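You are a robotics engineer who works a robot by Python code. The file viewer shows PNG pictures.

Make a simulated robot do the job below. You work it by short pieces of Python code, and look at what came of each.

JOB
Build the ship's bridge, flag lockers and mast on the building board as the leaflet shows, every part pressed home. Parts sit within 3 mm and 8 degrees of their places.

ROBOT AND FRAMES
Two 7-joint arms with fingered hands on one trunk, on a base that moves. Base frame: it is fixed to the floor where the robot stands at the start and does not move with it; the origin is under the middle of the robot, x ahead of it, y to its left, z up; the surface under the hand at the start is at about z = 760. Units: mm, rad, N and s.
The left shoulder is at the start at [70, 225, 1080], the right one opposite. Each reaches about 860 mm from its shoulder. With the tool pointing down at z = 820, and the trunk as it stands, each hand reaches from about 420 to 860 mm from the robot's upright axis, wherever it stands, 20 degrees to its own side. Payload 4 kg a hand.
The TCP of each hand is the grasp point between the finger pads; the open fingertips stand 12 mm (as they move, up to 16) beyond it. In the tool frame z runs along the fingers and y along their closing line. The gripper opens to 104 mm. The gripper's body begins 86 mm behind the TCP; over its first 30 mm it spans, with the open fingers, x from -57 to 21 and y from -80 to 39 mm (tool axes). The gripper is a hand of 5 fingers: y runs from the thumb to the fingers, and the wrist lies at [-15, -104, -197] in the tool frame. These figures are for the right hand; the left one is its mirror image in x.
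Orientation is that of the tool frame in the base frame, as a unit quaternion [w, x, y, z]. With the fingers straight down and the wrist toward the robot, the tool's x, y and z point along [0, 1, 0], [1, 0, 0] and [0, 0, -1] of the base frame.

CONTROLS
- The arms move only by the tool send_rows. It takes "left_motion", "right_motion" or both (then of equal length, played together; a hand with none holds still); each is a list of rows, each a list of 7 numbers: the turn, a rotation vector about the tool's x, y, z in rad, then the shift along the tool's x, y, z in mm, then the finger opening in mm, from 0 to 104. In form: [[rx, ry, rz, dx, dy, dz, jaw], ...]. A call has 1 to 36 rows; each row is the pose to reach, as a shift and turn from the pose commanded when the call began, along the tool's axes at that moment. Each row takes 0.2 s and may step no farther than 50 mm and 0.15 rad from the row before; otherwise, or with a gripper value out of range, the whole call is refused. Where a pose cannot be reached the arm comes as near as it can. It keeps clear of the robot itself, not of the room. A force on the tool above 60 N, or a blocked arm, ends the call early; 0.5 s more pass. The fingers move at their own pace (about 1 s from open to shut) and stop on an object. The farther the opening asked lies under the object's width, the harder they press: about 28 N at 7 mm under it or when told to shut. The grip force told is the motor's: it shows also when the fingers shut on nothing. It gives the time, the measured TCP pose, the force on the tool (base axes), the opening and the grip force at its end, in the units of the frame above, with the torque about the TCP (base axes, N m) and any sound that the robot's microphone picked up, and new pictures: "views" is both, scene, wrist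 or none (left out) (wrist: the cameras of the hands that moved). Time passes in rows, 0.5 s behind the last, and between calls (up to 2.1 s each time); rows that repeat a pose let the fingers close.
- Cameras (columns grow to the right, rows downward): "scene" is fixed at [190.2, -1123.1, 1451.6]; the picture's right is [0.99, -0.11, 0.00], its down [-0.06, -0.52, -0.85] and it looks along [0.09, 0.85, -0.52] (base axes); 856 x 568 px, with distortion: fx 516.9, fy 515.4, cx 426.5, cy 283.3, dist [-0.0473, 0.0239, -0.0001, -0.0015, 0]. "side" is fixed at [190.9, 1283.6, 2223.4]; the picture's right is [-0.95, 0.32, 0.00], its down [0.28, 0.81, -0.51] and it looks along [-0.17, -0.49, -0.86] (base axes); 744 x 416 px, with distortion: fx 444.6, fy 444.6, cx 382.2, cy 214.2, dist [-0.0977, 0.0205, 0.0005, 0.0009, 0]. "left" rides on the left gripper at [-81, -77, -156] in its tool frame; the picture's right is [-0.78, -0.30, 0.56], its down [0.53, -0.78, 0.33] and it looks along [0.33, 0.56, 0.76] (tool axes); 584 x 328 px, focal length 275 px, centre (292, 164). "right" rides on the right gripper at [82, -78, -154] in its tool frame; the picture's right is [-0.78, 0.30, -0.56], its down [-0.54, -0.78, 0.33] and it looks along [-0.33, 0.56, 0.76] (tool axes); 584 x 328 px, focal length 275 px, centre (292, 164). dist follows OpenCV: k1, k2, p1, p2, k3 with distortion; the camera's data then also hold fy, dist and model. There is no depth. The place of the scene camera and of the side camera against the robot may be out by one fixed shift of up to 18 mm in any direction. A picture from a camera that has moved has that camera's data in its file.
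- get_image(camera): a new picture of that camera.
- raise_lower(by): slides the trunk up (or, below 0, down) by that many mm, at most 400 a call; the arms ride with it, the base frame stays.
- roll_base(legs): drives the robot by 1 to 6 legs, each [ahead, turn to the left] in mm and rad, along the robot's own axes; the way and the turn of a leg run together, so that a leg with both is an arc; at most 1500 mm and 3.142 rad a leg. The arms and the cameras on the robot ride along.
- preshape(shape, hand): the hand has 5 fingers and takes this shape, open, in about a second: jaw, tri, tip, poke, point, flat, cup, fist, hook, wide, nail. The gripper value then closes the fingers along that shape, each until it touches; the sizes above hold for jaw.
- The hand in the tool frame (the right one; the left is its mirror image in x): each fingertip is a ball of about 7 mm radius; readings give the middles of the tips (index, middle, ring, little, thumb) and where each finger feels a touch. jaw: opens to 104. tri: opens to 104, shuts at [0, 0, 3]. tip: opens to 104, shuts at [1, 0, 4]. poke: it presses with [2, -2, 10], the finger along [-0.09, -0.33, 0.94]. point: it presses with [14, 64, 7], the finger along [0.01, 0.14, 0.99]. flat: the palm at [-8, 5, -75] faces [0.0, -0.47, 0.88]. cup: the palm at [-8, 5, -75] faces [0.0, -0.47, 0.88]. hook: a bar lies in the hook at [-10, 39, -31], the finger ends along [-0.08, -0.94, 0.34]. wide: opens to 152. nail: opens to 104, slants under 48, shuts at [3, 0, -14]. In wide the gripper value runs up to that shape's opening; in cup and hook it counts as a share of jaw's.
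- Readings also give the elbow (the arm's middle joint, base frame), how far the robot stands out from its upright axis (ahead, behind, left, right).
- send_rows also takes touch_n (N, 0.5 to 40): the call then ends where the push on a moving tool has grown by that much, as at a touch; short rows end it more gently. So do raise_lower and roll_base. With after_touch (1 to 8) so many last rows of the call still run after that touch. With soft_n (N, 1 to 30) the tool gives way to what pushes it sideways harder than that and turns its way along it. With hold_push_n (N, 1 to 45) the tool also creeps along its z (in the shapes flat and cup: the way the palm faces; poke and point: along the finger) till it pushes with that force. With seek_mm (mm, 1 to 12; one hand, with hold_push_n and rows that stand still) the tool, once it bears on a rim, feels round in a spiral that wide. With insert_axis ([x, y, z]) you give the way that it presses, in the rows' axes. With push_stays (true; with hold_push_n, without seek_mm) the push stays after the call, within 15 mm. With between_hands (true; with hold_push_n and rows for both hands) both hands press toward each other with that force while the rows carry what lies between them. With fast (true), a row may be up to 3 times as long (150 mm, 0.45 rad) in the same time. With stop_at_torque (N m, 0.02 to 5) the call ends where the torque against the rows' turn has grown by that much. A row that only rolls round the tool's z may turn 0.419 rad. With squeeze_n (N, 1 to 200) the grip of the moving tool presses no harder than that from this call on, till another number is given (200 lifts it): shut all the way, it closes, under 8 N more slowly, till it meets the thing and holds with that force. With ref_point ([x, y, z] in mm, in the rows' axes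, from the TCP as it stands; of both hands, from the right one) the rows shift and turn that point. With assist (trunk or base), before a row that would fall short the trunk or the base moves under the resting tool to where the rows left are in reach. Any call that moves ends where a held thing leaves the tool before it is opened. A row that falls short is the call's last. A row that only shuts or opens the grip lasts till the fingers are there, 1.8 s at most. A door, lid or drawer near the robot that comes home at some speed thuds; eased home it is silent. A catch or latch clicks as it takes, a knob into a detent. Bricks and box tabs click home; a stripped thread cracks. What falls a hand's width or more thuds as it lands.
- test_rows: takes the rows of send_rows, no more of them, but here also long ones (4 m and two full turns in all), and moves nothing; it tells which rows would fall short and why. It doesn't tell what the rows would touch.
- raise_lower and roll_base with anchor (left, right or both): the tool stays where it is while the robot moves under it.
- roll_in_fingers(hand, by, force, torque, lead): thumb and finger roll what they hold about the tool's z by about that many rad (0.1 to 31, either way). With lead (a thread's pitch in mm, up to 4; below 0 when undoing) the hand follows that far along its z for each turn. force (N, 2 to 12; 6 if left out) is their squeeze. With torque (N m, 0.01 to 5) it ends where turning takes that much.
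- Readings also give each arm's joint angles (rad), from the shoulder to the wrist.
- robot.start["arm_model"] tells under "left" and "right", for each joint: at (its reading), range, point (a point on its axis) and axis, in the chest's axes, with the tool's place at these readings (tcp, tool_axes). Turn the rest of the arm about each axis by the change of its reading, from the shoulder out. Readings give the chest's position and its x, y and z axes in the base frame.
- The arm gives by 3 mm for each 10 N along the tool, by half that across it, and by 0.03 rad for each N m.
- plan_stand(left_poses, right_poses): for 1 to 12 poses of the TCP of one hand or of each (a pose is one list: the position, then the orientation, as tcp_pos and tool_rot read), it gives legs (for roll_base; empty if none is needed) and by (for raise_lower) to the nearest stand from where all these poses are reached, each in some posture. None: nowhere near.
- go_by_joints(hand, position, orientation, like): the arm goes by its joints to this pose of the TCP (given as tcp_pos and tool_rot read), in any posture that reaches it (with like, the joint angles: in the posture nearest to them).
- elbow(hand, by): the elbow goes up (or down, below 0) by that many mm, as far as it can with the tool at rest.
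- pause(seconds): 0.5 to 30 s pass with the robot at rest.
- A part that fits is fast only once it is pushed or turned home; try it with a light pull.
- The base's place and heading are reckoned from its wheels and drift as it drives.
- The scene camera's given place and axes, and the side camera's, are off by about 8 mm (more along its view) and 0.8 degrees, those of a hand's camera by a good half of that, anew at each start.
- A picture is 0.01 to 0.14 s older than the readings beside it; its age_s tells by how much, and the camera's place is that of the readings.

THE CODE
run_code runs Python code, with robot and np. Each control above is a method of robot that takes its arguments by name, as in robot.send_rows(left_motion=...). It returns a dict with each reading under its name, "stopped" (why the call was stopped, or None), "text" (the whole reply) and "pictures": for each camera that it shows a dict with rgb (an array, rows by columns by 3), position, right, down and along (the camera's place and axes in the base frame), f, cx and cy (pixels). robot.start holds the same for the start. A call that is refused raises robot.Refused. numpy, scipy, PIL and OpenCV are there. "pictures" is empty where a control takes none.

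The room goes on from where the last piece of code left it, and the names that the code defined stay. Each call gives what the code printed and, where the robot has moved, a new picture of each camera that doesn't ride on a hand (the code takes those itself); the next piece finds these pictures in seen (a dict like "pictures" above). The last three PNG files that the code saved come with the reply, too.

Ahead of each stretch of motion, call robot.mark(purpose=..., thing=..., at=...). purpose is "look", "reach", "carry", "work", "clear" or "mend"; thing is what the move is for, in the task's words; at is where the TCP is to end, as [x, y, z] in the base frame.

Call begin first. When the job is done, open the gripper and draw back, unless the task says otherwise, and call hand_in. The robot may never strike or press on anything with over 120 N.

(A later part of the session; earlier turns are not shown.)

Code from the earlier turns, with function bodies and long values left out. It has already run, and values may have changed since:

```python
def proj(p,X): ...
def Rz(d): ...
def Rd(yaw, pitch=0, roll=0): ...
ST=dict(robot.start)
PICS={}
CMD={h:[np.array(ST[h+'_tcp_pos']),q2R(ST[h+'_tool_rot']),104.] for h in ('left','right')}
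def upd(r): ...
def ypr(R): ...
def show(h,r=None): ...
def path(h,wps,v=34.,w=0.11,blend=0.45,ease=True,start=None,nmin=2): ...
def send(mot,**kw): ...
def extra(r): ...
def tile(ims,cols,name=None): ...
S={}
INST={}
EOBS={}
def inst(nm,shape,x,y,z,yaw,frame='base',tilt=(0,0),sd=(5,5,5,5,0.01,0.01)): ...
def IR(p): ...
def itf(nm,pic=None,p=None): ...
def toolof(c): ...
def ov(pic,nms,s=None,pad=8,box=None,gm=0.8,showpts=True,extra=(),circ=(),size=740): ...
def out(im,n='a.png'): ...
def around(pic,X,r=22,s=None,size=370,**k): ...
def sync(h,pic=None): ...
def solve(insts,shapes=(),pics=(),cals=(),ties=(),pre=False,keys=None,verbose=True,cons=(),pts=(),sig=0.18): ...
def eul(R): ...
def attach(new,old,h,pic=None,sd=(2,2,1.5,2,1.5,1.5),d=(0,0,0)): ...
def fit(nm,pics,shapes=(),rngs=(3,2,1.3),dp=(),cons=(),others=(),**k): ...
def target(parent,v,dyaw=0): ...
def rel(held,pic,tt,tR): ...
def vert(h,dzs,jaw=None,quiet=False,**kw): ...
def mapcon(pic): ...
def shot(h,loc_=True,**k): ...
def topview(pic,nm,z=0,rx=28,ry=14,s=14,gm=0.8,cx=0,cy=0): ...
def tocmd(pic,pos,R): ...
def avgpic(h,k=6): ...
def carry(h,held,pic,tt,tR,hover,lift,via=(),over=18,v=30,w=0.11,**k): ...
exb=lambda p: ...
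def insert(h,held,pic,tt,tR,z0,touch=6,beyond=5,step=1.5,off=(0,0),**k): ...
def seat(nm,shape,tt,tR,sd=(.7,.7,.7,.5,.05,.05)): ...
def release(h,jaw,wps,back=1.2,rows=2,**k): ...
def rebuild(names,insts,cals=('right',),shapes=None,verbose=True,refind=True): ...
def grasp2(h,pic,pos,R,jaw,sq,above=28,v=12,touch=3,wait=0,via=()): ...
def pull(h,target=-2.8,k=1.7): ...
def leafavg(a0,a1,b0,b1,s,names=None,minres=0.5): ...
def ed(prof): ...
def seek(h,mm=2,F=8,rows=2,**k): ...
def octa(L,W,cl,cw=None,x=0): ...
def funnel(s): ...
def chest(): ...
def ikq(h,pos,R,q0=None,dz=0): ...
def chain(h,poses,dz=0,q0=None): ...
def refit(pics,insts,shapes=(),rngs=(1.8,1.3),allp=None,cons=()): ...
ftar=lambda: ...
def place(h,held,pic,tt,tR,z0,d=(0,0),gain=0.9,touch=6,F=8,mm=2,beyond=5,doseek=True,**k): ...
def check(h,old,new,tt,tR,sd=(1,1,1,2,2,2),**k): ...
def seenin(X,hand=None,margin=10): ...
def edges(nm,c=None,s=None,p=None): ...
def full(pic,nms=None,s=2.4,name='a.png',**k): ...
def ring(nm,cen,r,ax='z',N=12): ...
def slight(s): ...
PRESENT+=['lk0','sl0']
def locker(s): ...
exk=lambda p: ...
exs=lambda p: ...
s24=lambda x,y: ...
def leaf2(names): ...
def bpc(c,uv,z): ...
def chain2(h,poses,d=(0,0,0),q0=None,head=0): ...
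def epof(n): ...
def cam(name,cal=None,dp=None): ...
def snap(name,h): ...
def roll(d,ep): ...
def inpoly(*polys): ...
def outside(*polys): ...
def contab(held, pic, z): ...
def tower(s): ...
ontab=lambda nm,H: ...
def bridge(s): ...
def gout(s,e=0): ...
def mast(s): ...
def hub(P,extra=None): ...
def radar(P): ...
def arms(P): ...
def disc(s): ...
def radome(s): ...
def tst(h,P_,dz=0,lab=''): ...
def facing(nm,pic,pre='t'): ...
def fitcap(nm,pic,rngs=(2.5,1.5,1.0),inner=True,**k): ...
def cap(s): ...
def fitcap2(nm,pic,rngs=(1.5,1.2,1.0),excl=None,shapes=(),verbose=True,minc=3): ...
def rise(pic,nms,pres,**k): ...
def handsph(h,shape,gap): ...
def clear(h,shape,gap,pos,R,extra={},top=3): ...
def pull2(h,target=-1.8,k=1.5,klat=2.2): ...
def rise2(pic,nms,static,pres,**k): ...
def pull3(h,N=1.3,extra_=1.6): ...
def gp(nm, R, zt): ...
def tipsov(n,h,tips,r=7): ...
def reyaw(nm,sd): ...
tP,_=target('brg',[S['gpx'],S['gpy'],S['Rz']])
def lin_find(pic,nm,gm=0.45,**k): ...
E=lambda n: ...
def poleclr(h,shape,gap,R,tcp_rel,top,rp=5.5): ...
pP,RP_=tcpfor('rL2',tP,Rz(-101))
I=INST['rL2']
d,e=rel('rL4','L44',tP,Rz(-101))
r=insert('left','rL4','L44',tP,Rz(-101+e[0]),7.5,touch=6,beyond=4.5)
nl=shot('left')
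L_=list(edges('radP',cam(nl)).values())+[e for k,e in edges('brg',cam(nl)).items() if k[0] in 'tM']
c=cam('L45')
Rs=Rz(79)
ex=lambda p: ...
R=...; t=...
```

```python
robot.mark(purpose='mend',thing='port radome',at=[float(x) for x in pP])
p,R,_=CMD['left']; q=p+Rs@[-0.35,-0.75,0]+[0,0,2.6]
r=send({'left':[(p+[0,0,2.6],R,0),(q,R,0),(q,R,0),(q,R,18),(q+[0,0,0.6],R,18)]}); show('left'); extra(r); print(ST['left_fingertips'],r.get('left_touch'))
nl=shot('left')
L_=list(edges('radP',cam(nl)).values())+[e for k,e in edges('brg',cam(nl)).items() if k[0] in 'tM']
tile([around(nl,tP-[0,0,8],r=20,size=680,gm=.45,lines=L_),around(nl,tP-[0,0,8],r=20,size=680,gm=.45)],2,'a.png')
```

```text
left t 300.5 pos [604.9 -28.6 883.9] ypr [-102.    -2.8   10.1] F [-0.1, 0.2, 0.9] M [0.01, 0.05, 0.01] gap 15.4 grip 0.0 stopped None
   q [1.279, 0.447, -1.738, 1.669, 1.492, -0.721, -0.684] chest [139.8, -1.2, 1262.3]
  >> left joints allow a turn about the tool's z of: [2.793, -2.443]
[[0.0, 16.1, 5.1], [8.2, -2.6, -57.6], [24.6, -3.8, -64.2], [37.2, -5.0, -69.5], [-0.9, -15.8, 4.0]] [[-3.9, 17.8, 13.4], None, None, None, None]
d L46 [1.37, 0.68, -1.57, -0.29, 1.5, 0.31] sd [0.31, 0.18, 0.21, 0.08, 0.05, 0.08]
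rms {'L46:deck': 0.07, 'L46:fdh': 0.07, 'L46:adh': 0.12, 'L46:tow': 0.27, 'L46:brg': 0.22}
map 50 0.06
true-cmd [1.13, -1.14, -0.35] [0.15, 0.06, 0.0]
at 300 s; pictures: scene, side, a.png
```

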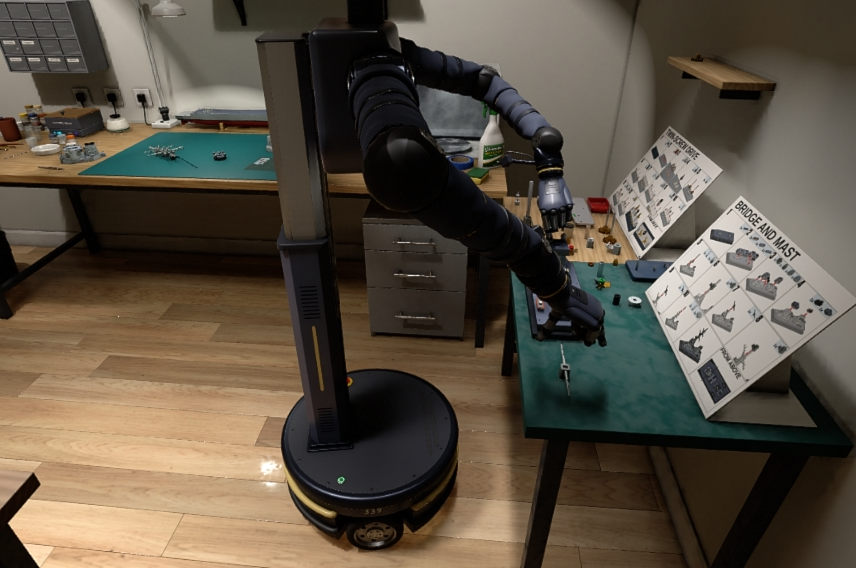

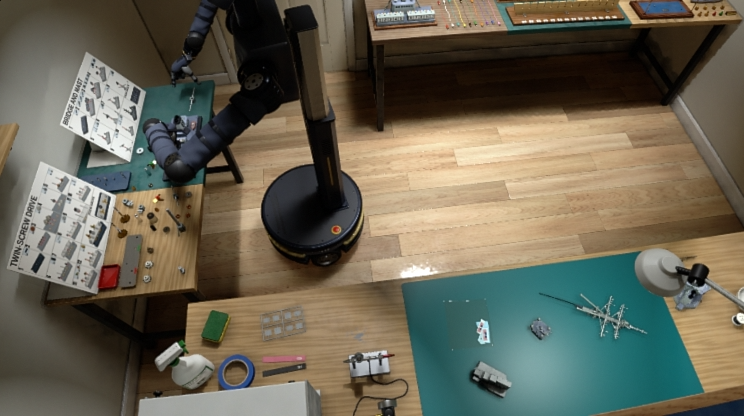

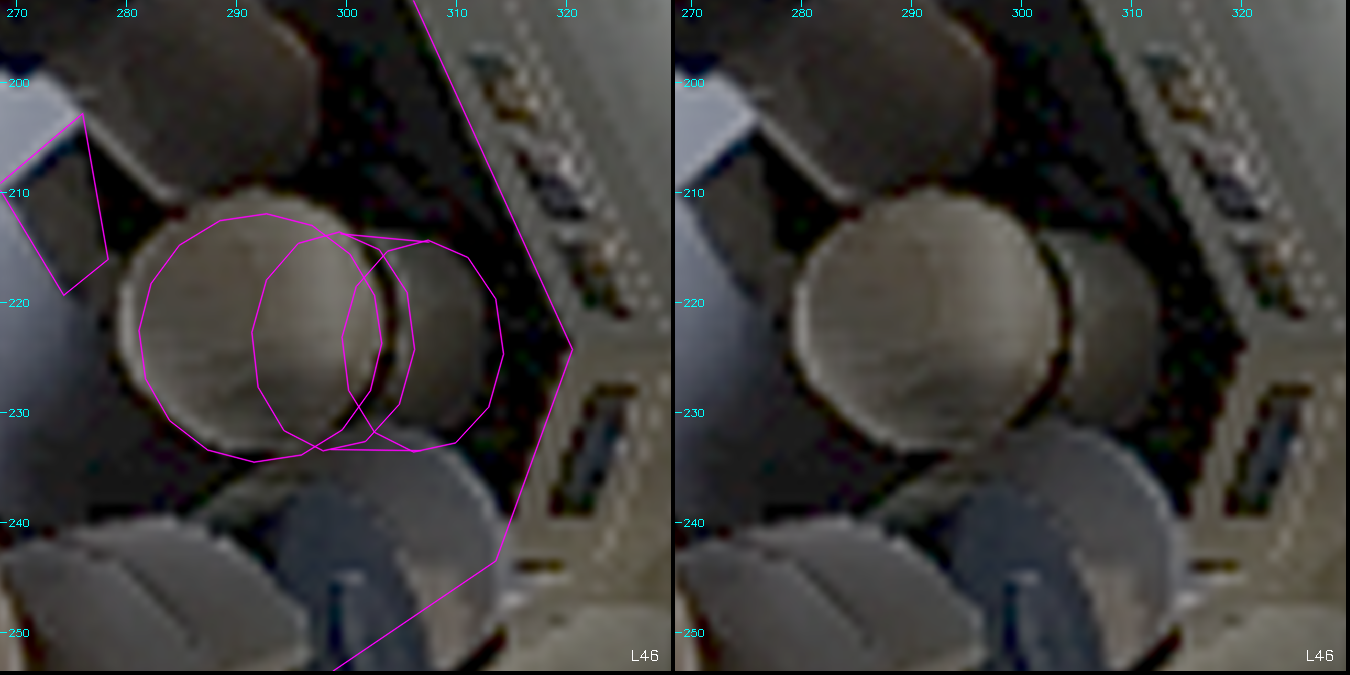

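```python
Rg=Rd(-101.5,0,11); Pg=tP+[0,0,2.2]-Rg@[0,-0.3,3.7]
print(Rs.T@(toolof(cam('L46'))[0]-Pg))
robot.mark(purpose='mend',thing='port radome',at=[float(x) for x in Pg])
cp,cR=tocmd('L46',Pg,Rg); cp=cp+[0,0,0.6]
r=send({'left':path('left',[(cp,cR,18)],v=4,w=0.03,ease=False)+[(cp,cR,18),(cp,cR,0),(cp,cR,0),(cp,cR,0)]},squeeze_n=6); show('left'); extra(r); print(ST['left_fingertips'],r.get('left_touch'))
if 'snap' not in r['text']:
    r=vert('left',[-1,-2,-3,-4,-5,-6],touch_n=6); print(ST['left_fingertips'],r.get('left_touch'))
nl=shot('left')
L_=list(edges('radP',cam(nl)).values())+[e for k,e in edges('brg',cam(nl)).items() if k[0] in 'tM']
tile([around(nl,tP-[0,0,8],r=20,size=680,gm=.45,lines=L_),around(nl,tP-[0,0,8],r=20,size=680,gm=.45)],2,'a.png')
```

```text
[-2.  -2.  -6.6]
left t 302.7 pos [603.4 -23.2 890.9] ypr [-101.5   -0.3   11. ] F [1.1, 0.6, 0.0] M [0.0, -0.04, -0.02] gap 10.4 grip 5.8 stopped None
   q [1.267, 0.489, -1.721, 1.703, 1.501, -0.689, -0.702] chest [139.9, -1.3, 1261.8]
  >> left joints allow a turn about the tool's z of: [2.793, -2.618]
[[-1.2, 13.2, 3.9], [9.0, -3.3, -55.3], [24.9, -6.4, -63.0], [35.5, -7.5, -67.6], [-0.1, -11.4, 2.9]] [[-1.5, 7.2, 5.4], None, None, None, [0.5, -6.4, 5.3]]
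left t 304.8 pos [603.1 -23.7 889.3] F [0.5, 0.0, 2.4] mean None M [-0.02, 0.02, -0.01] gap 11.0 grip 5.5
  >> heard: snap
  >> stopped in row 6 (left hand): the force on the tool changed by as much as was asked; the commanded pose now lies on the row's line, as far along as the tool got
[[-1.2, 13.2, 3.9], [9.1, -2.2, -56.9], [24.6, -5.3, -65.6], [35.6, -6.4, -70.3], [-0.1, -11.4, 2.9]] [[-0.1, 8.1, 4.8], None, None, None, [-0.1, -5.9, 4.6]]
d L47 [-0.24, 0.6, 0.21, 0.28, 0.64, -0.24] sd [0.31, 0.18, 0.21, 0.08, 0.05, 0.08]
rms {'L47:deck': 0.05, 'L47:fdh': 0.1, 'L47:adh': 0.1, 'L47:tow': 0.28, 'L47:brg': 0.17}
map 54 0.05
true-cmd [1.21, 0.15, -0.41] [0.05, -0.22, 0.04]
at 305 s; pictures: scene, side, a.png
```

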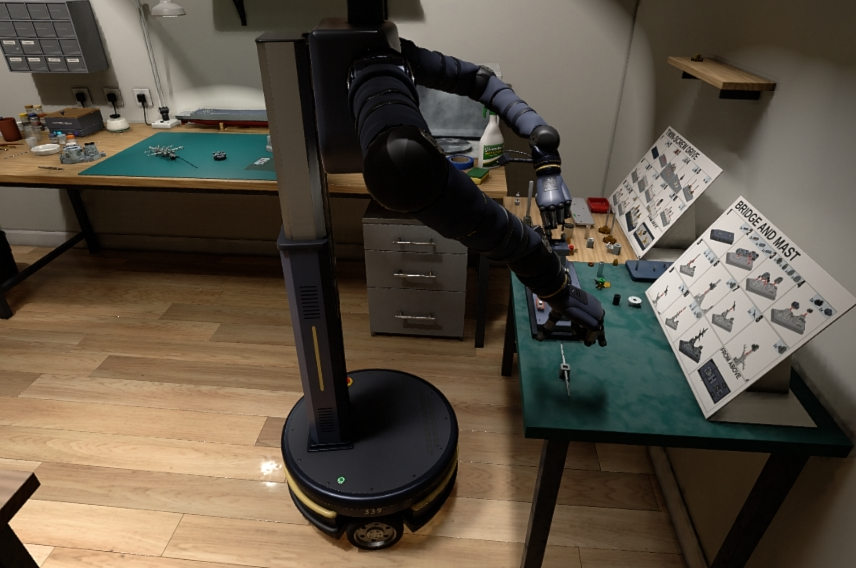

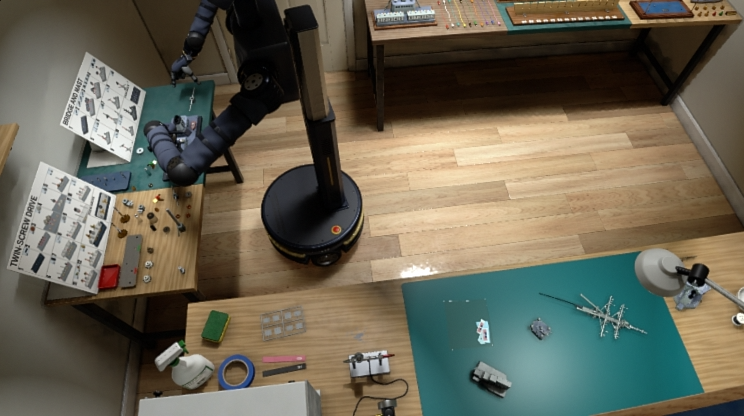

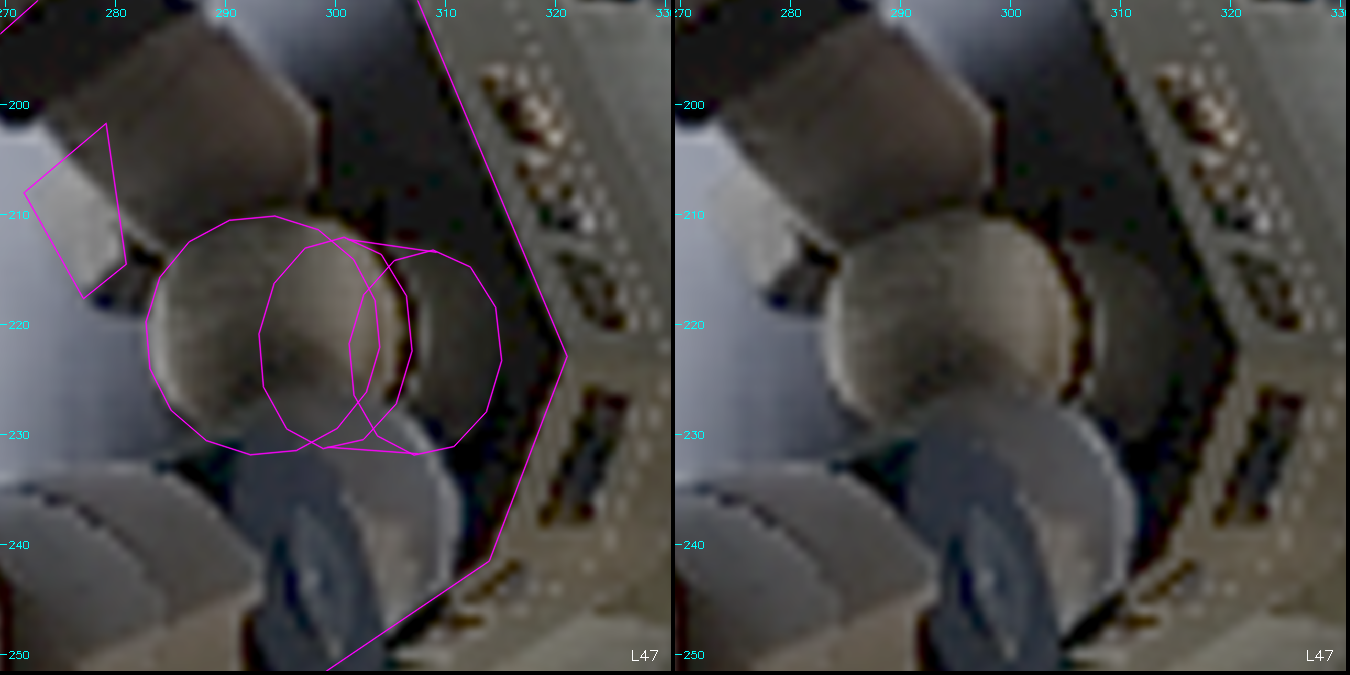

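```python
seat('radP','rad',tP,Rz(0)); INST['radP']['mark']=False
tm,Rm=itf('mast0'); ym=eul(Rm)[0]+180
DEP=48; RM=Rd(ym,0,-14); PM=tm+[0,0,S['pH']+S['qH']-DEP]-RM@[0,-0.3,3.6]; print(PM,ym)
tM,RMs=target('brg',[S['kMx'],0,34.0]); RM2=Rd(eul(RMs)[0]-180,0,-14); PM2=tM+[0,0,S['pH']+S['qH']-DEP]-RM2@[0,-0.3,3.6]; print(PM2,ypr(RM2))
tst('left',[(CMD['left'][0]+[0,0,50],CMD['left'][1]),(PM+[0,0,80],RM),(PM,RM),(PM+[0,0,100],RM),(PM2+[0,150,40],Rd(-70,0,-14)),(PM2+[0,0,35],RM2),(PM2,RM2),(PM2+[0,0,85],RM2)])
print(poleclr('left','tip',11,Rd(0,0,-14),np.array([0,0,0.])-Rd(0,0,-14)@[0,0,3.6],DEP,rp=4))
print(seenin(tm)[:8])
```

```text
[647.4 282.4 862.5] 1.9470586830086347
[618.9 -49.3 972.5] [-101.   -0.  -14.]
 0 every row is in reach
(np.float64(4.3), [-0.0, -18.0, -8.0, 9.0])
['L24', 'L23', 'L22', 'L12', 'L25', 'L26', 'L27', 'L11']
at 305 s; pictures: scene, side
```

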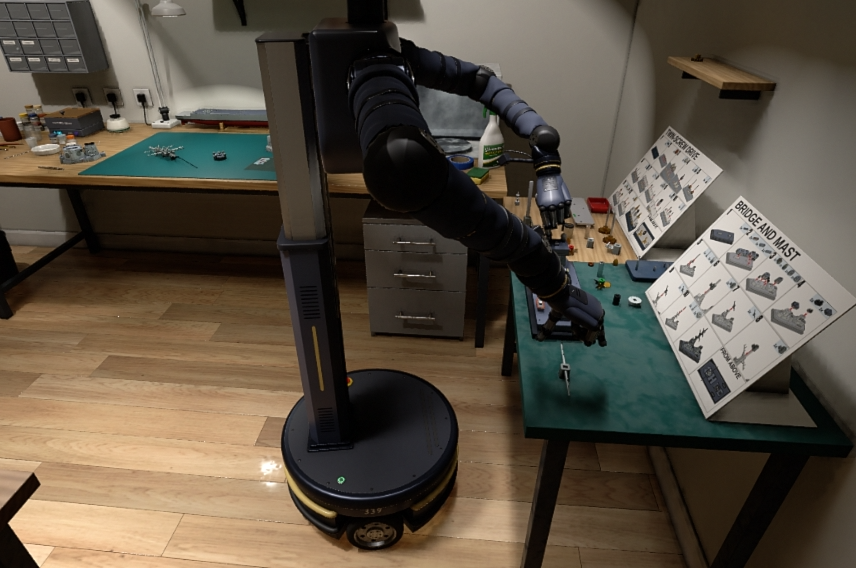

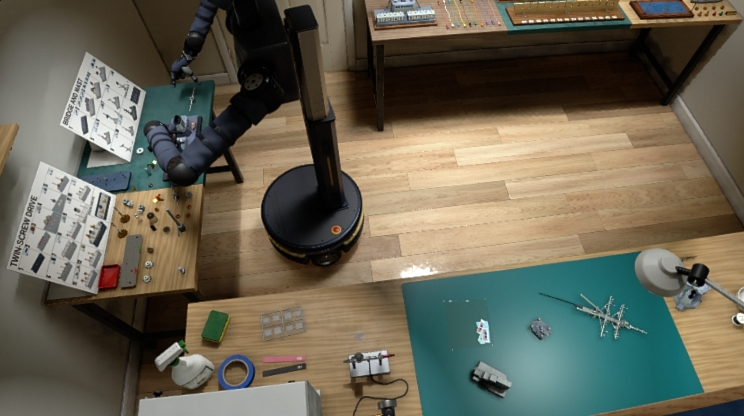

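```python
robot.mark(purpose='reach',thing='mast',at=[float(x) for x in PM])
sync('left'); p,R,_=CMD['left']
ps=[(p-[0,0,0.3],R,24),(p+[0,0,0.5],R,24)]
ps+=path('left',[(p+[0,4,45],R,24),((640,190,965),Rd(-25,0,-8),34),(PM+[0,0,72],RM,34)],start=list(ps[-1]),v=34,w=0.125)
print(len(ps)); r=send({'left':ps}); show('left'); extra(r)
robot.mark(purpose='reach',thing='long yard',at=[537.,-387.,778.])
r=upd(robot.preshape(shape='tri',hand='right')); extra(r); CMD['right'][2]=104; show('right')
nl=shot('left'); nr=shot('right')
full(nl,['mast0','yardS0','colB0'],name='a.png'); full(nr,['yardL0','deck'],name='b.png')
```

```text
20
left t 309.8 pos [647.5 282.2 931.5] ypr [  2.   -0.  -14.4] F [0.0, 0.0, -0.3] M [0.0, 0.01, 0.02] gap 34.4 grip 0.1 stopped None
   q [1.094, 1.264, -1.496, 1.995, 0.812, -0.717, 1.15] chest [139.7, -1.1, 1264.3]
  >> left joints allow a turn about the tool's z of: [0.349, -2.269]
right t 310.7 pos [ 535.9 -397.5  859.4] ypr [-13.1  -0.4   8.1] F [0.7, -0.2, -0.2] M [-0.02, -0.02, 0.03] gap 96.8 grip 0.0 stopped None
   q [0.072, 1.555, -0.841, 2.087, 0.274, -0.574, 1.592] chest [139.6, -1.1, 1264.3]
d L48 [-0.34, 0.48, 0.31, 0.22, 0.49, 0.34] sd [0.6, 0.64, 0.41, 0.22, 0.3, 0.24]
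rms {'L48:deck': 0.0}
map 76 0.04
true-cmd [1.24, -3.09, -3.29] [-0.14, -0.03, -0.29]
d R77 [-0.53, 1.47, 1.87, -0.33, 0.57, 0.27] sd [0.55, 0.58, 0.46, 0.13, 0.18, 0.19]
rms {'R77:deck': 0.05, 'R77:adh': 0.08}
map 19 0.04
true-cmd [0.78, -0.82, 1.25] [-0.03, -0.48, 0.13]
at 311 s; pictures: scene, side, a.png, b.png
```

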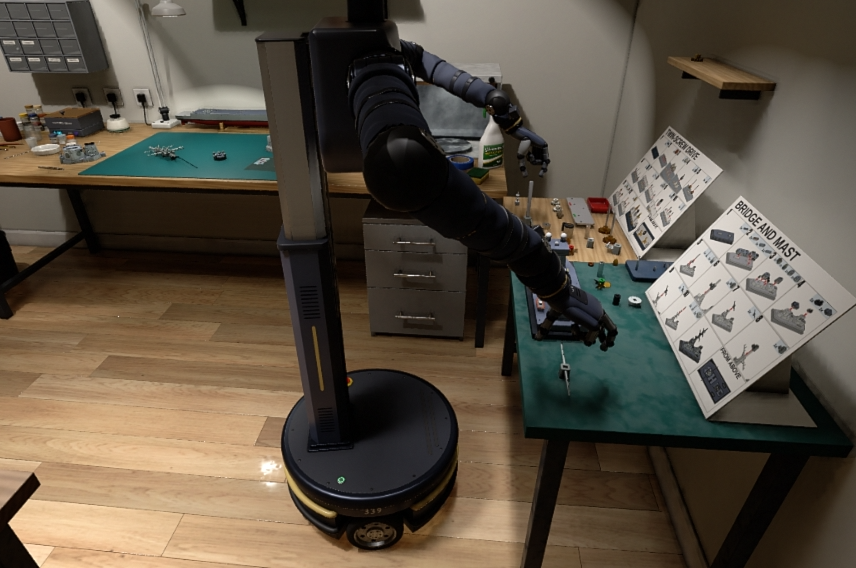

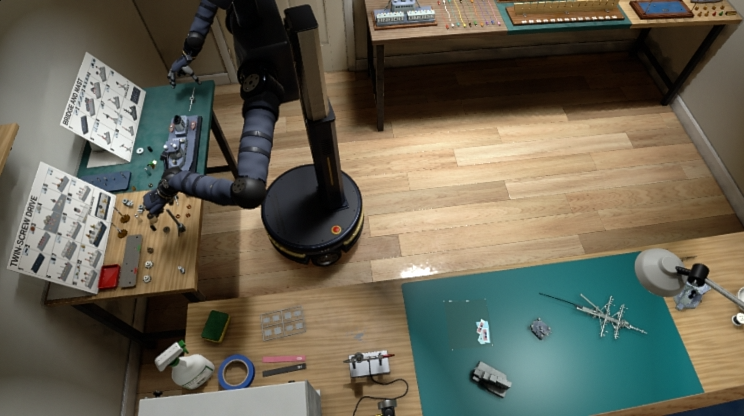

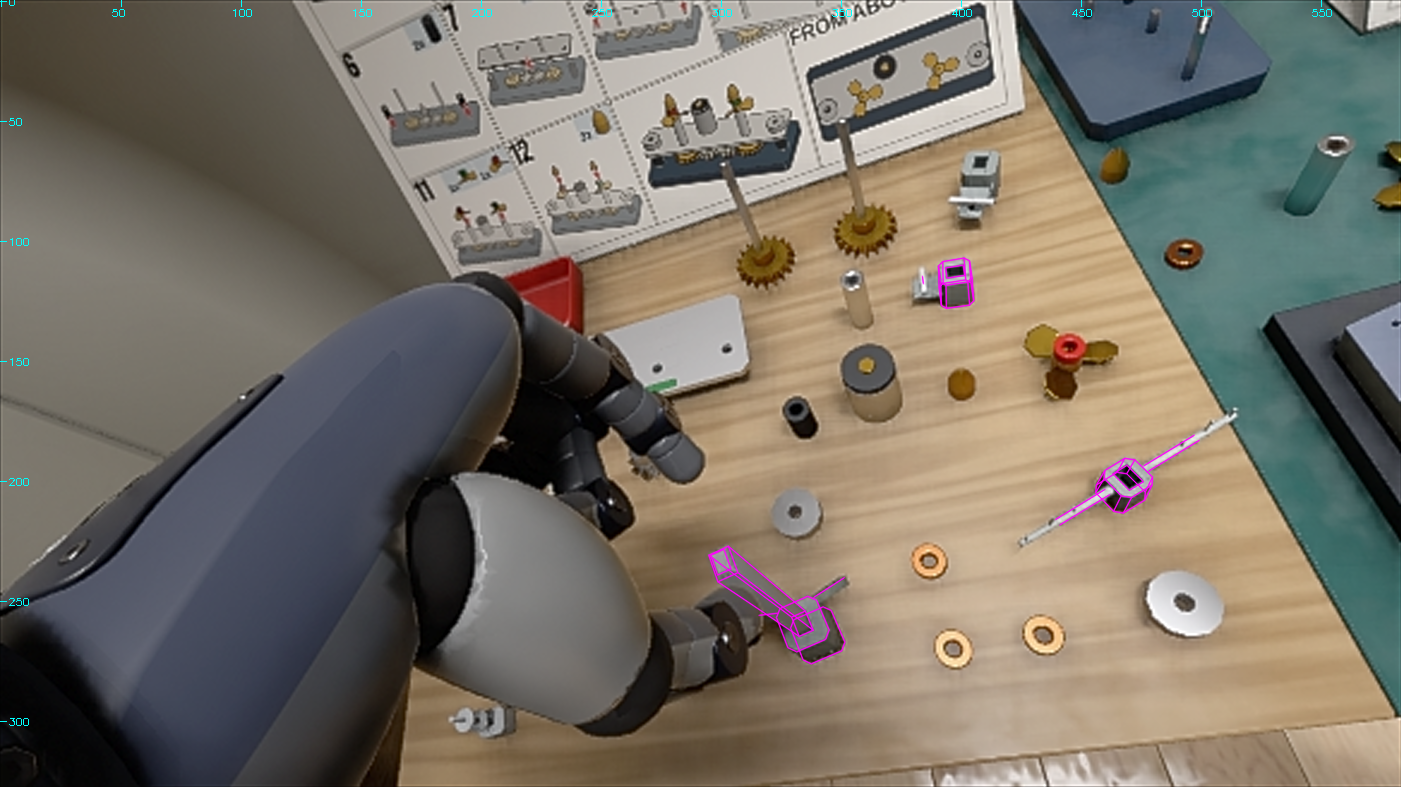

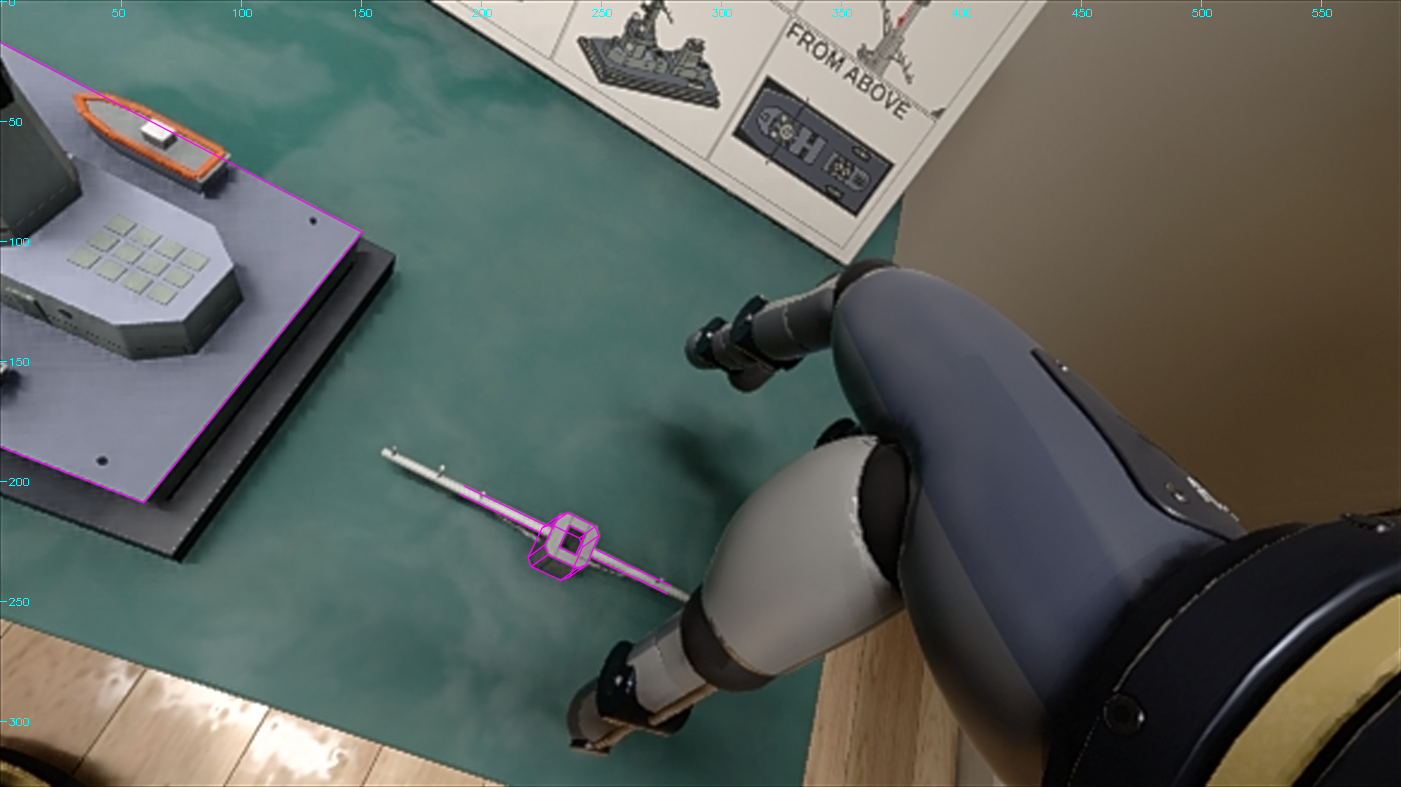

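```python
for nm,p in (('mast0','L48'),('yardL0','R77')):
    I=INST[nm]; INST[nm+'l']=dict(I,p=I['p'].copy(),p0=I['p'].copy(),sd=np.array([1,1,.3,1,.1,.1]))
    fit(nm+'l',[p],rngs=(1.5,1.0),minc=5); print(INST[nm+'l']['p']-I['p'])
tile([ov('L48',['mast0l'],size=660,gm=.7),ov('R77',['yardL0l'],size=660,gm=.7)],2,'a.png')
ty=itf('yardL0')[0]
ims=[topview(p,'yardL0',z=-3,rx=22,ry=75,s=6,gm=.7) for p in ['R8','R32','R77','R31','R7b']]
tile(ims,5,'b.png')
```

```text
i mast0l [647.13, 281.49, 793.48, -178.91, 0.01, -0.03] sd [0.08, 0.06, 0.28, 0.41, 0.04, 0.04]
rms {'L48:mast0l': 0.1}
[ 0.  -0.1 -0.  -0.9 -0.1 -0.1]
i yardL0l [537.16, -387.33, 783.4, -13.0, 0.02, -0.01] sd [0.07, 0.07, 0.28, 0.07, 0.09, 0.09]
rms {'R77:yardL0l': 0.08}
[ 0.  -0.3  0.1  0.   0.  -0. ]
at 311 s; pictures: a.png, b.png
```

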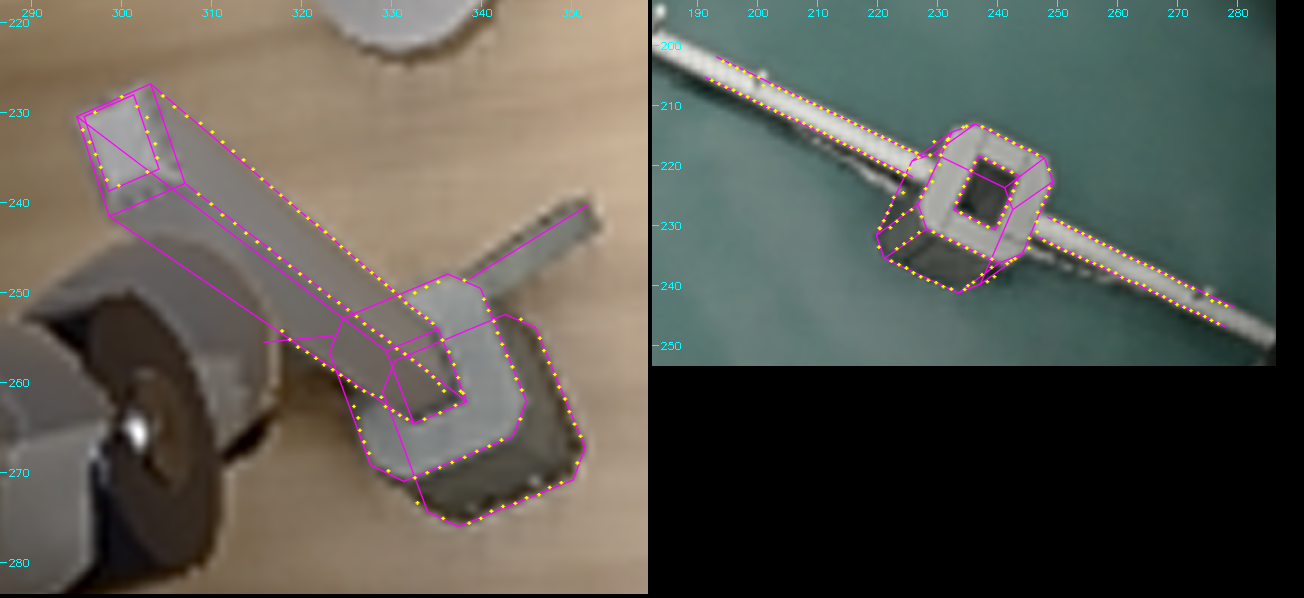

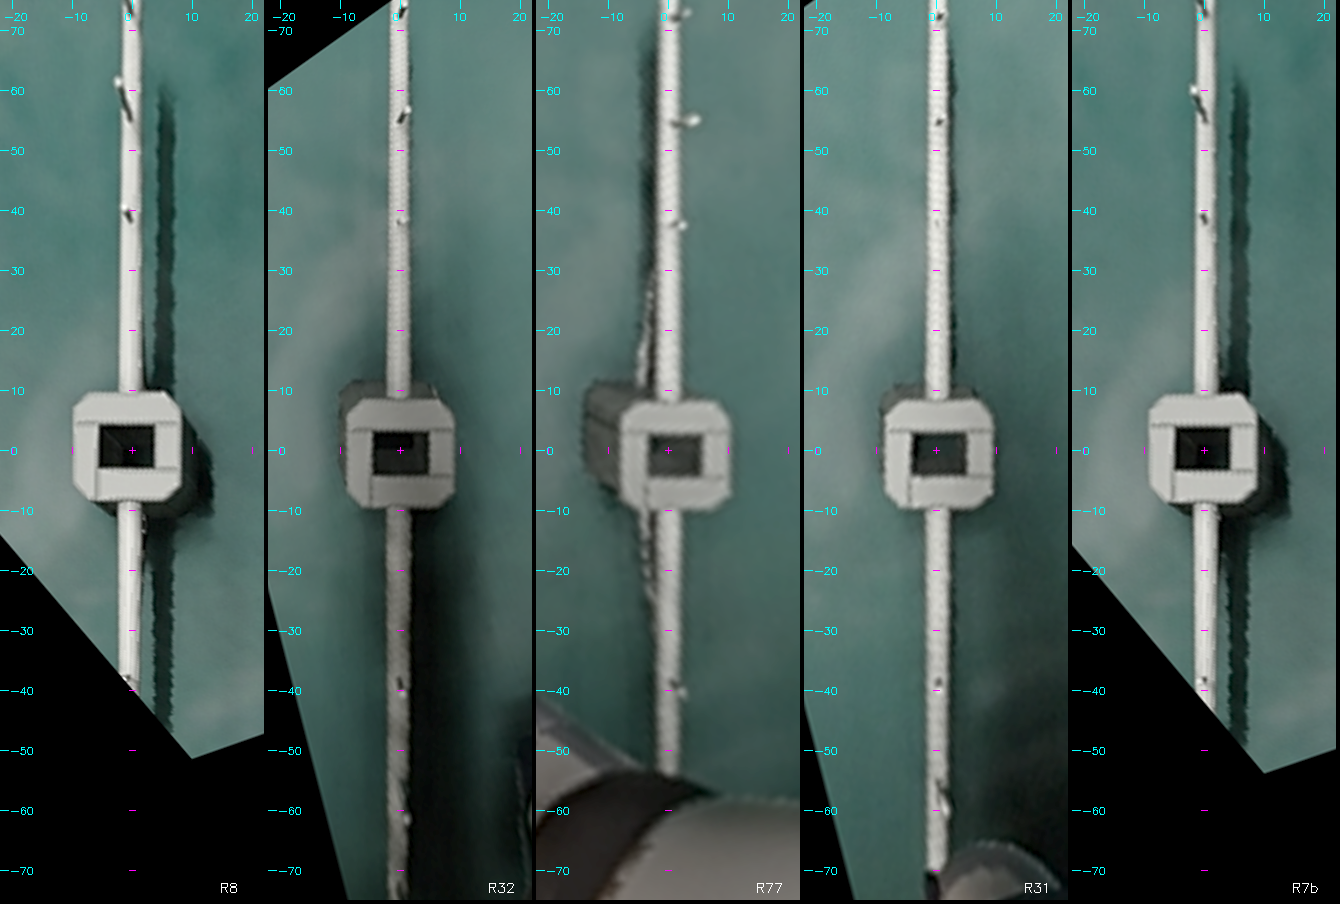

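```python
tm,Rm=itf('mast0l'); ym=(eul(Rm)[0]+eul(itf('mast0')[1])[0])/2+180
RM=Rd(ym,0,-14); PM=tm+[0,0,S['pH']+S['qH']-DEP]-RM@[-0.4,-0.3,3.6]
ty,Ryd=itf('yardL0l'); RY=Rd(eul(Ryd)[0],0,8); PY=ty+[0,0,-8]-RY@[0,0,3.5]
robot.mark(purpose='reach',thing='mast and long yard',at=[float(x) for x in PM])
cl,cRl=tocmd('L48',PM,RM); cr,cRr=tocmd('R77',PY,RY)
pl=path('left',[(cl+[0,0,45],cRl,30),(cl,cRl,24)],v=14); pr=path('right',[(cr+[0,-2,35],cRr,44),(cr,cRr,33)],v=14)
print(len(pl),len(pr))
r=send({'left':pl,'right':pr}); show('left'); show('right'); extra(r)
print(ST['left_fingertips'],ST['right_fingertips'],r.get('left_touch'),r.get('right_touch'))
nl=shot('left'); nr=shot('right')
for nm,p,P_,R_ in (('mast0l',nl,PM,RM),('yardL0l',nr,PY,RY)):
    I=INST[nm]; INST['_z']=dict(I,p=I['p'].copy(),p0=I['p'].copy(),sd=np.array([1,1,.3,1,.1,.1]))
    fit('_z',[p],rngs=(1.5,1.0),minc=5); dd=INST['_z']['p']-I['p']; print(dd,'tcp err in tool axes',R_.T@(toolof(cam(p))[0]-P_-dd[:3]))
tile([ov(nl,['mast0l'],size=660,gm=.7,pad=20),around(nr,ty,r=40,size=660,gm=.6,lines=list(edges('yardL0l',cam(nr)).values()))],2,'a.png')
```

```text
7 8
left t 312.9 pos [645.5 283.2 862.3] ypr [  1.9  -0.1 -14.3] F [0.0, -0.8, -0.7] M [-0.03, 0.0, -0.02] gap 24.8 grip 0.1 stopped None
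   q [0.942, 1.192, -1.508, 1.874, 0.628, -0.593, 1.244] chest [139.6, -1.0, 1264.3]
right t 312.9 pos [ 537.5 -387.1  777.7] ypr [-13.1   0.1   8.3] F [-0.1, -0.7, 0.2] M [-0.03, -0.02, -0.03] gap 32.0 grip 0.0 stopped None
   q [0.023, 1.316, -0.862, 1.895, 0.096, -0.555, 1.592] chest [139.6, -1.0, 1264.3]
  >> left joints allow a turn about the tool's z of: [0.349, -2.443]
  >> right joints allow a turn about the tool's z of: [2.443, -0.524]
[[-0.6, 20.1, 3.9], [9.0, -4.4, -46.4], [24.6, -7.1, -55.0], [36.0, -8.1, -62.4], [-0.4, -19.9, 2.7]] [[7.7, 23.4, 3.6], [-8.6, 24.1, 4.2], [-25.8, -7.5, -55.5], [-36.9, -7.9, -61.6], [-0.2, -25.0, 3.1]] None None
d L49 [0.66, 0.48, 0.39, -0.08, 0.96, -0.29] sd [0.75, 0.7, 0.66, 0.38, 0.34, 0.36]
rms {}
map 37 0.04
true-cmd [-0.03, -2.86, -3.81] [0.16, -0.12, -0.57]
d R78 [-0.11, 1.91, 2.49, -0.71, -0.02, 0.54] sd [0.59, 0.57, 0.57, 0.1, 0.13, 0.15]
rms {'R78:deck': 0.05, 'R78:adh': 0.13}
map 3 0.18
true-cmd [-0.09, -0.99, 0.64] [-0.05, -0.44, 0.39]
i _z [646.91, 281.32, 793.75, -178.96, -0.08, -0.03] sd [0.08, 0.05, 0.26, 0.33, 0.05, 0.04]
rms {'L49:_z': 0.08}
[-0.2 -0.2  0.3 -0.  -0.1  0. ] tcp err in tool axes [ 0.6 -1.   0.7]
i _z [537.03, -387.15, 783.67, -13.02, -0.03, -0.09] sd [0.09, 0.09, 0.22, 0.09, 0.09, 0.09]
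rms {'R78:_z': 0.12}
[-0.1  0.2  0.3 -0.  -0.1 -0.1] tcp err in tool axes [-0.6 -0.6  0.8]
at 313 s; pictures: scene, side, a.png
```

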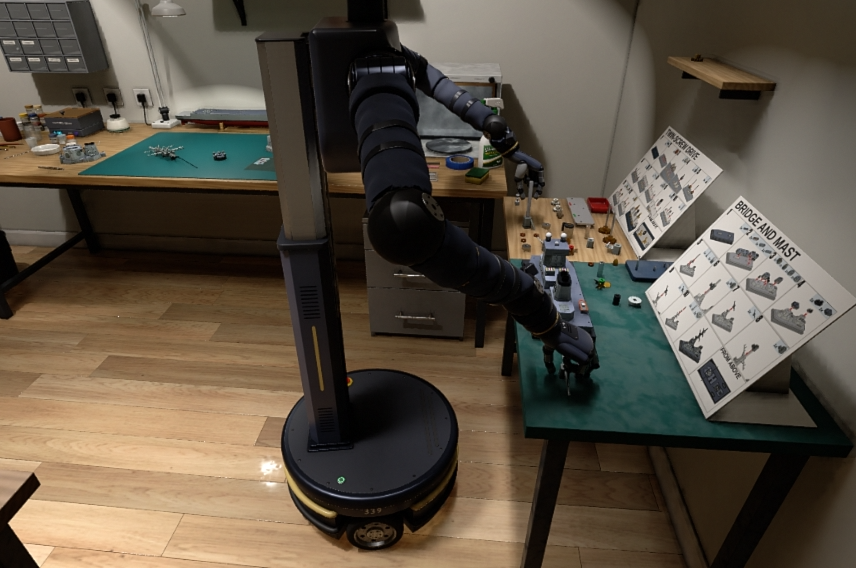

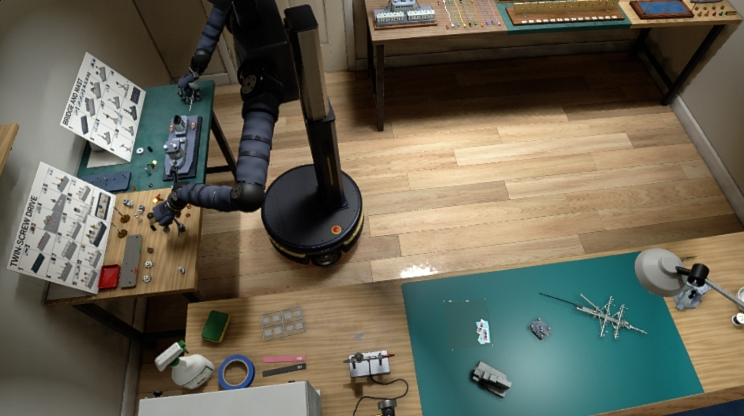

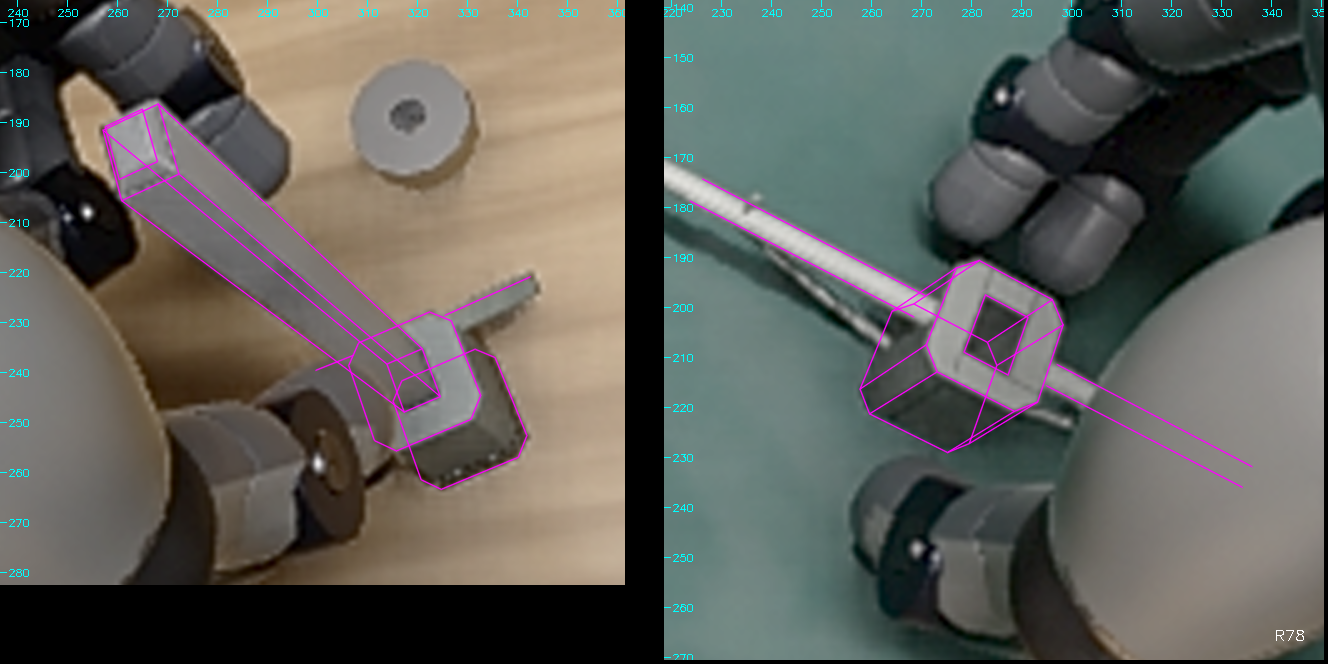

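```python
robot.mark(purpose='reach',thing='mast',at=[float(x) for x in PM])
cl=cl+RM@[-0.5,0.8,0]; cr=cr+RY@[0.6,0.5,0]
r=send({'left':[(cl,cRl,0)]*5},squeeze_n=7); show('left'); extra(r); print(ST['left_fingertips'],r.get('left_touch'))
robot.mark(purpose='reach',thing='long yard',at=[float(x) for x in PY])
r=send({'right':[(cr,cRr,0)]*3},squeeze_n=12); show('right'); extra(r); print(ST['right_fingertips'],r.get('right_touch'),ST['left_fingertips'],r.get('left_touch'),ST['left_grip_force'])
nl=shot('left'); nr=shot('right')
attach('mL','mast0l','left',nl,sd=(1.5,1.5,.4,2,1.5,1.5)); attach('yR','yardL0l','right',nr,sd=(1.5,1.5,.4,2,1.5,1.5))
for nm,p in(('mL',nl),('yR',nr)):
    p0=INST[nm]['p'].copy(); fit(nm,[p],rngs=(2.5,1.5,1.0),minc=5); print(INST[nm]['p']-p0)
tile([ov(nl,['mL'],size=660,gm=.7,pad=20),ov(nr,['yR'],size=660,gm=.7,pad=10)],2,'a.png')
```

```text
left t 315.2 pos [645.3 283.5 861.8] ypr [  1.9  -0.1 -14.3] F [-0.5, -0.5, 0.2] M [-0.05, -0.02, -0.02] gap 6.8 grip 7.1 stopped None
   q [0.942, 1.19, -1.508, 1.874, 0.625, -0.595, 1.248] chest [139.6, -1.1, 1264.3]
  >> left joints allow a turn about the tool's z of: [0.349, -2.443]
[[-1.0, 8.2, 4.3], [9.1, -2.6, -57.2], [25.2, -6.0, -64.9], [36.5, -5.7, -69.9], [0.4, -10.2, 2.7]] [[-0.7, 5.1, 4.0], None, None, None, [-0.6, -3.8, 3.1]]
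right t 316.9 pos [ 539.4 -385.8  778.4] ypr [-13.    0.1   8.2] F [-0.2, 0.8, 0.0] M [-0.01, 0.02, -0.03] gap 13.4 grip 8.8 stopped None
   q [0.024, 1.314, -0.862, 1.897, 0.096, -0.559, 1.59] chest [139.7, -1.1, 1264.3]
  >> right joints allow a turn about the tool's z of: [2.443, -0.524]
[[7.3, 12.5, 4.0], [-9.7, 13.3, 4.1], [-25.2, -7.3, -61.4], [-35.5, -7.1, -66.9], [0.6, -15.1, 2.9]] [[4.8, 9.1, 2.9], [-8.4, 7.7, 3.7], None, None, [0.2, -8.5, 2.8]] [[-1.0, 8.2, 4.3], [9.3, -2.2, -57.5], [26.5, -4.1, -65.0], [37.3, -5.0, -69.9], [0.4, -10.2, 2.7]] [[-1.6, 4.9, 4.6], None, None, None, [-0.3, -3.3, 3.1]] 7.3
d L50 [0.04, -0.05, 0.11, 0.18, 0.14, -0.11] sd [0.75, 0.7, 0.68, 0.38, 0.34, 0.36]
rms {}
map 36 0.04
true-cmd [-0.78, -2.95, -4.27] [0.13, -0.09, -0.6]
d R79 [1.12, -1.32, 0.59, -1.06, 0.66, -0.38] sd [0.6, 0.61, 0.58, 0.12, 0.15, 0.18]
rms {'R79:deck': 0.13, 'R79:adh': 0.17}
map 3 0.16
true-cmd [0.48, -0.23, 0.48] [-0.11, -0.43, 0.22]
i mL [-0.53, 16.13, -66.29, 177.65, -1.46, -14.15] sd [0.11, 0.15, 0.35, 0.36, 0.17, 0.09]
rms {'L50:mL': 0.08}
[-1.5  0.2 -0.1 -1.7 -1.4  0.2]
i yR [-0.01, 0.51, 5.33, -1.9, 8.52, -7.64] sd [0.17, 0.17, 0.35, 0.19, 0.36, 0.24]
rms {'R79:yR': 0.35}
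[ 0.1  0.4  0.1 -2.   8.4  0.5]
at 317 s; pictures: scene, side, a.png
```

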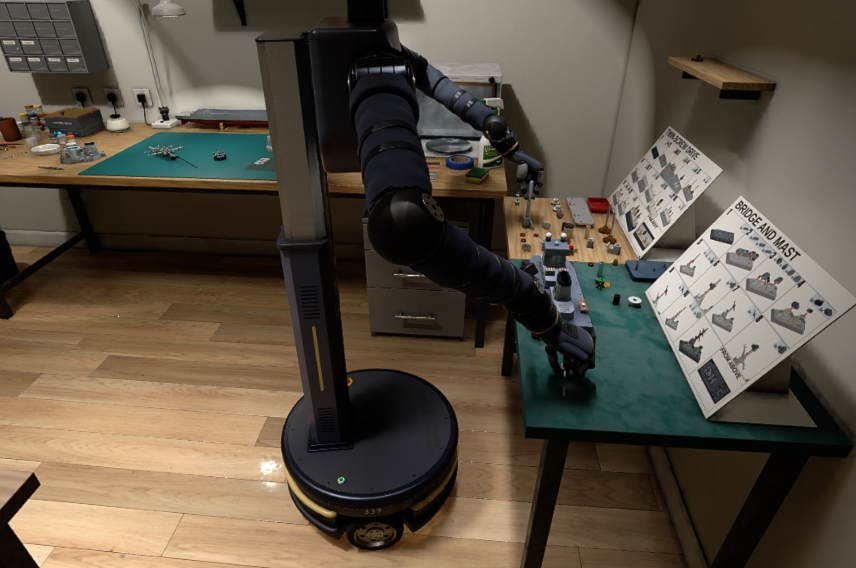

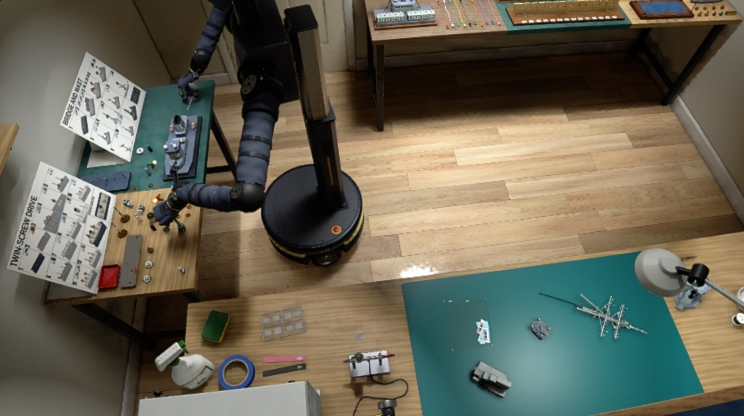

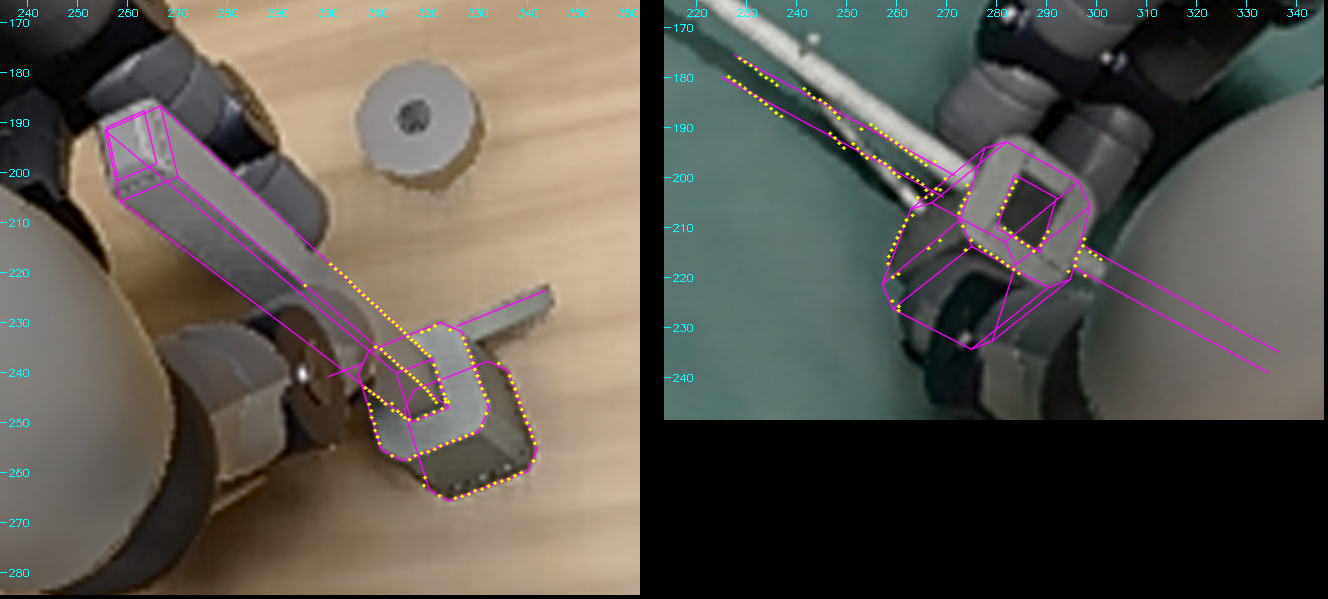

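```python
def polymask(*polys):
    return inpoly(*polys)
thL=[(262,232),(285,226),(296,220),(305,224),(311,238),(306,248),(300,258),(270,268),(255,250)]
def fitmast(nm,p,rngs=(1.5,1.0),excl=None):
    fit(nm,[p],rngs=rngs,minc=5,usemask=False,excl=excl or inpoly(thL),skip=['v2'] if 0 else [])
fitmast('mL','L50',rngs=(2,1.5,1.0))
attach('yR','yardL0l','right','R79',sd=(1.5,1.5,.4,6,2,2)); INST['yR']['p'][3]-=7
thR=[(259,222),(264,214),(276,212),(284,218),(296,222),(301,214),(306,195),(400,195),(400,280),(259,280)]
fit('yR',['R79'],rngs=(2.5,1.5,1.0),minc=5,usemask=False,excl=inpoly(thR))
tile([ov('L50',['mL'],size=660,gm=.7,pad=10),ov('R79',['yR'],size=660,gm=.7,box=(225,165,315,245))],2,'a.png')
```

```text
i mL [-0.51, 16.01, -65.99, 177.53, -1.95, -13.91] sd [0.11, 0.14, 0.32, 0.32, 0.11, 0.04]
rms {'L50:mL': 0.1}
i yR [0.41, 0.44, 5.7, -8.3, -0.24, -7.25] sd [0.16, 0.15, 0.3, 0.15, 0.36, 0.19]
rms {'R79:yR': 0.12}
at 317 s; pictures: a.png
```

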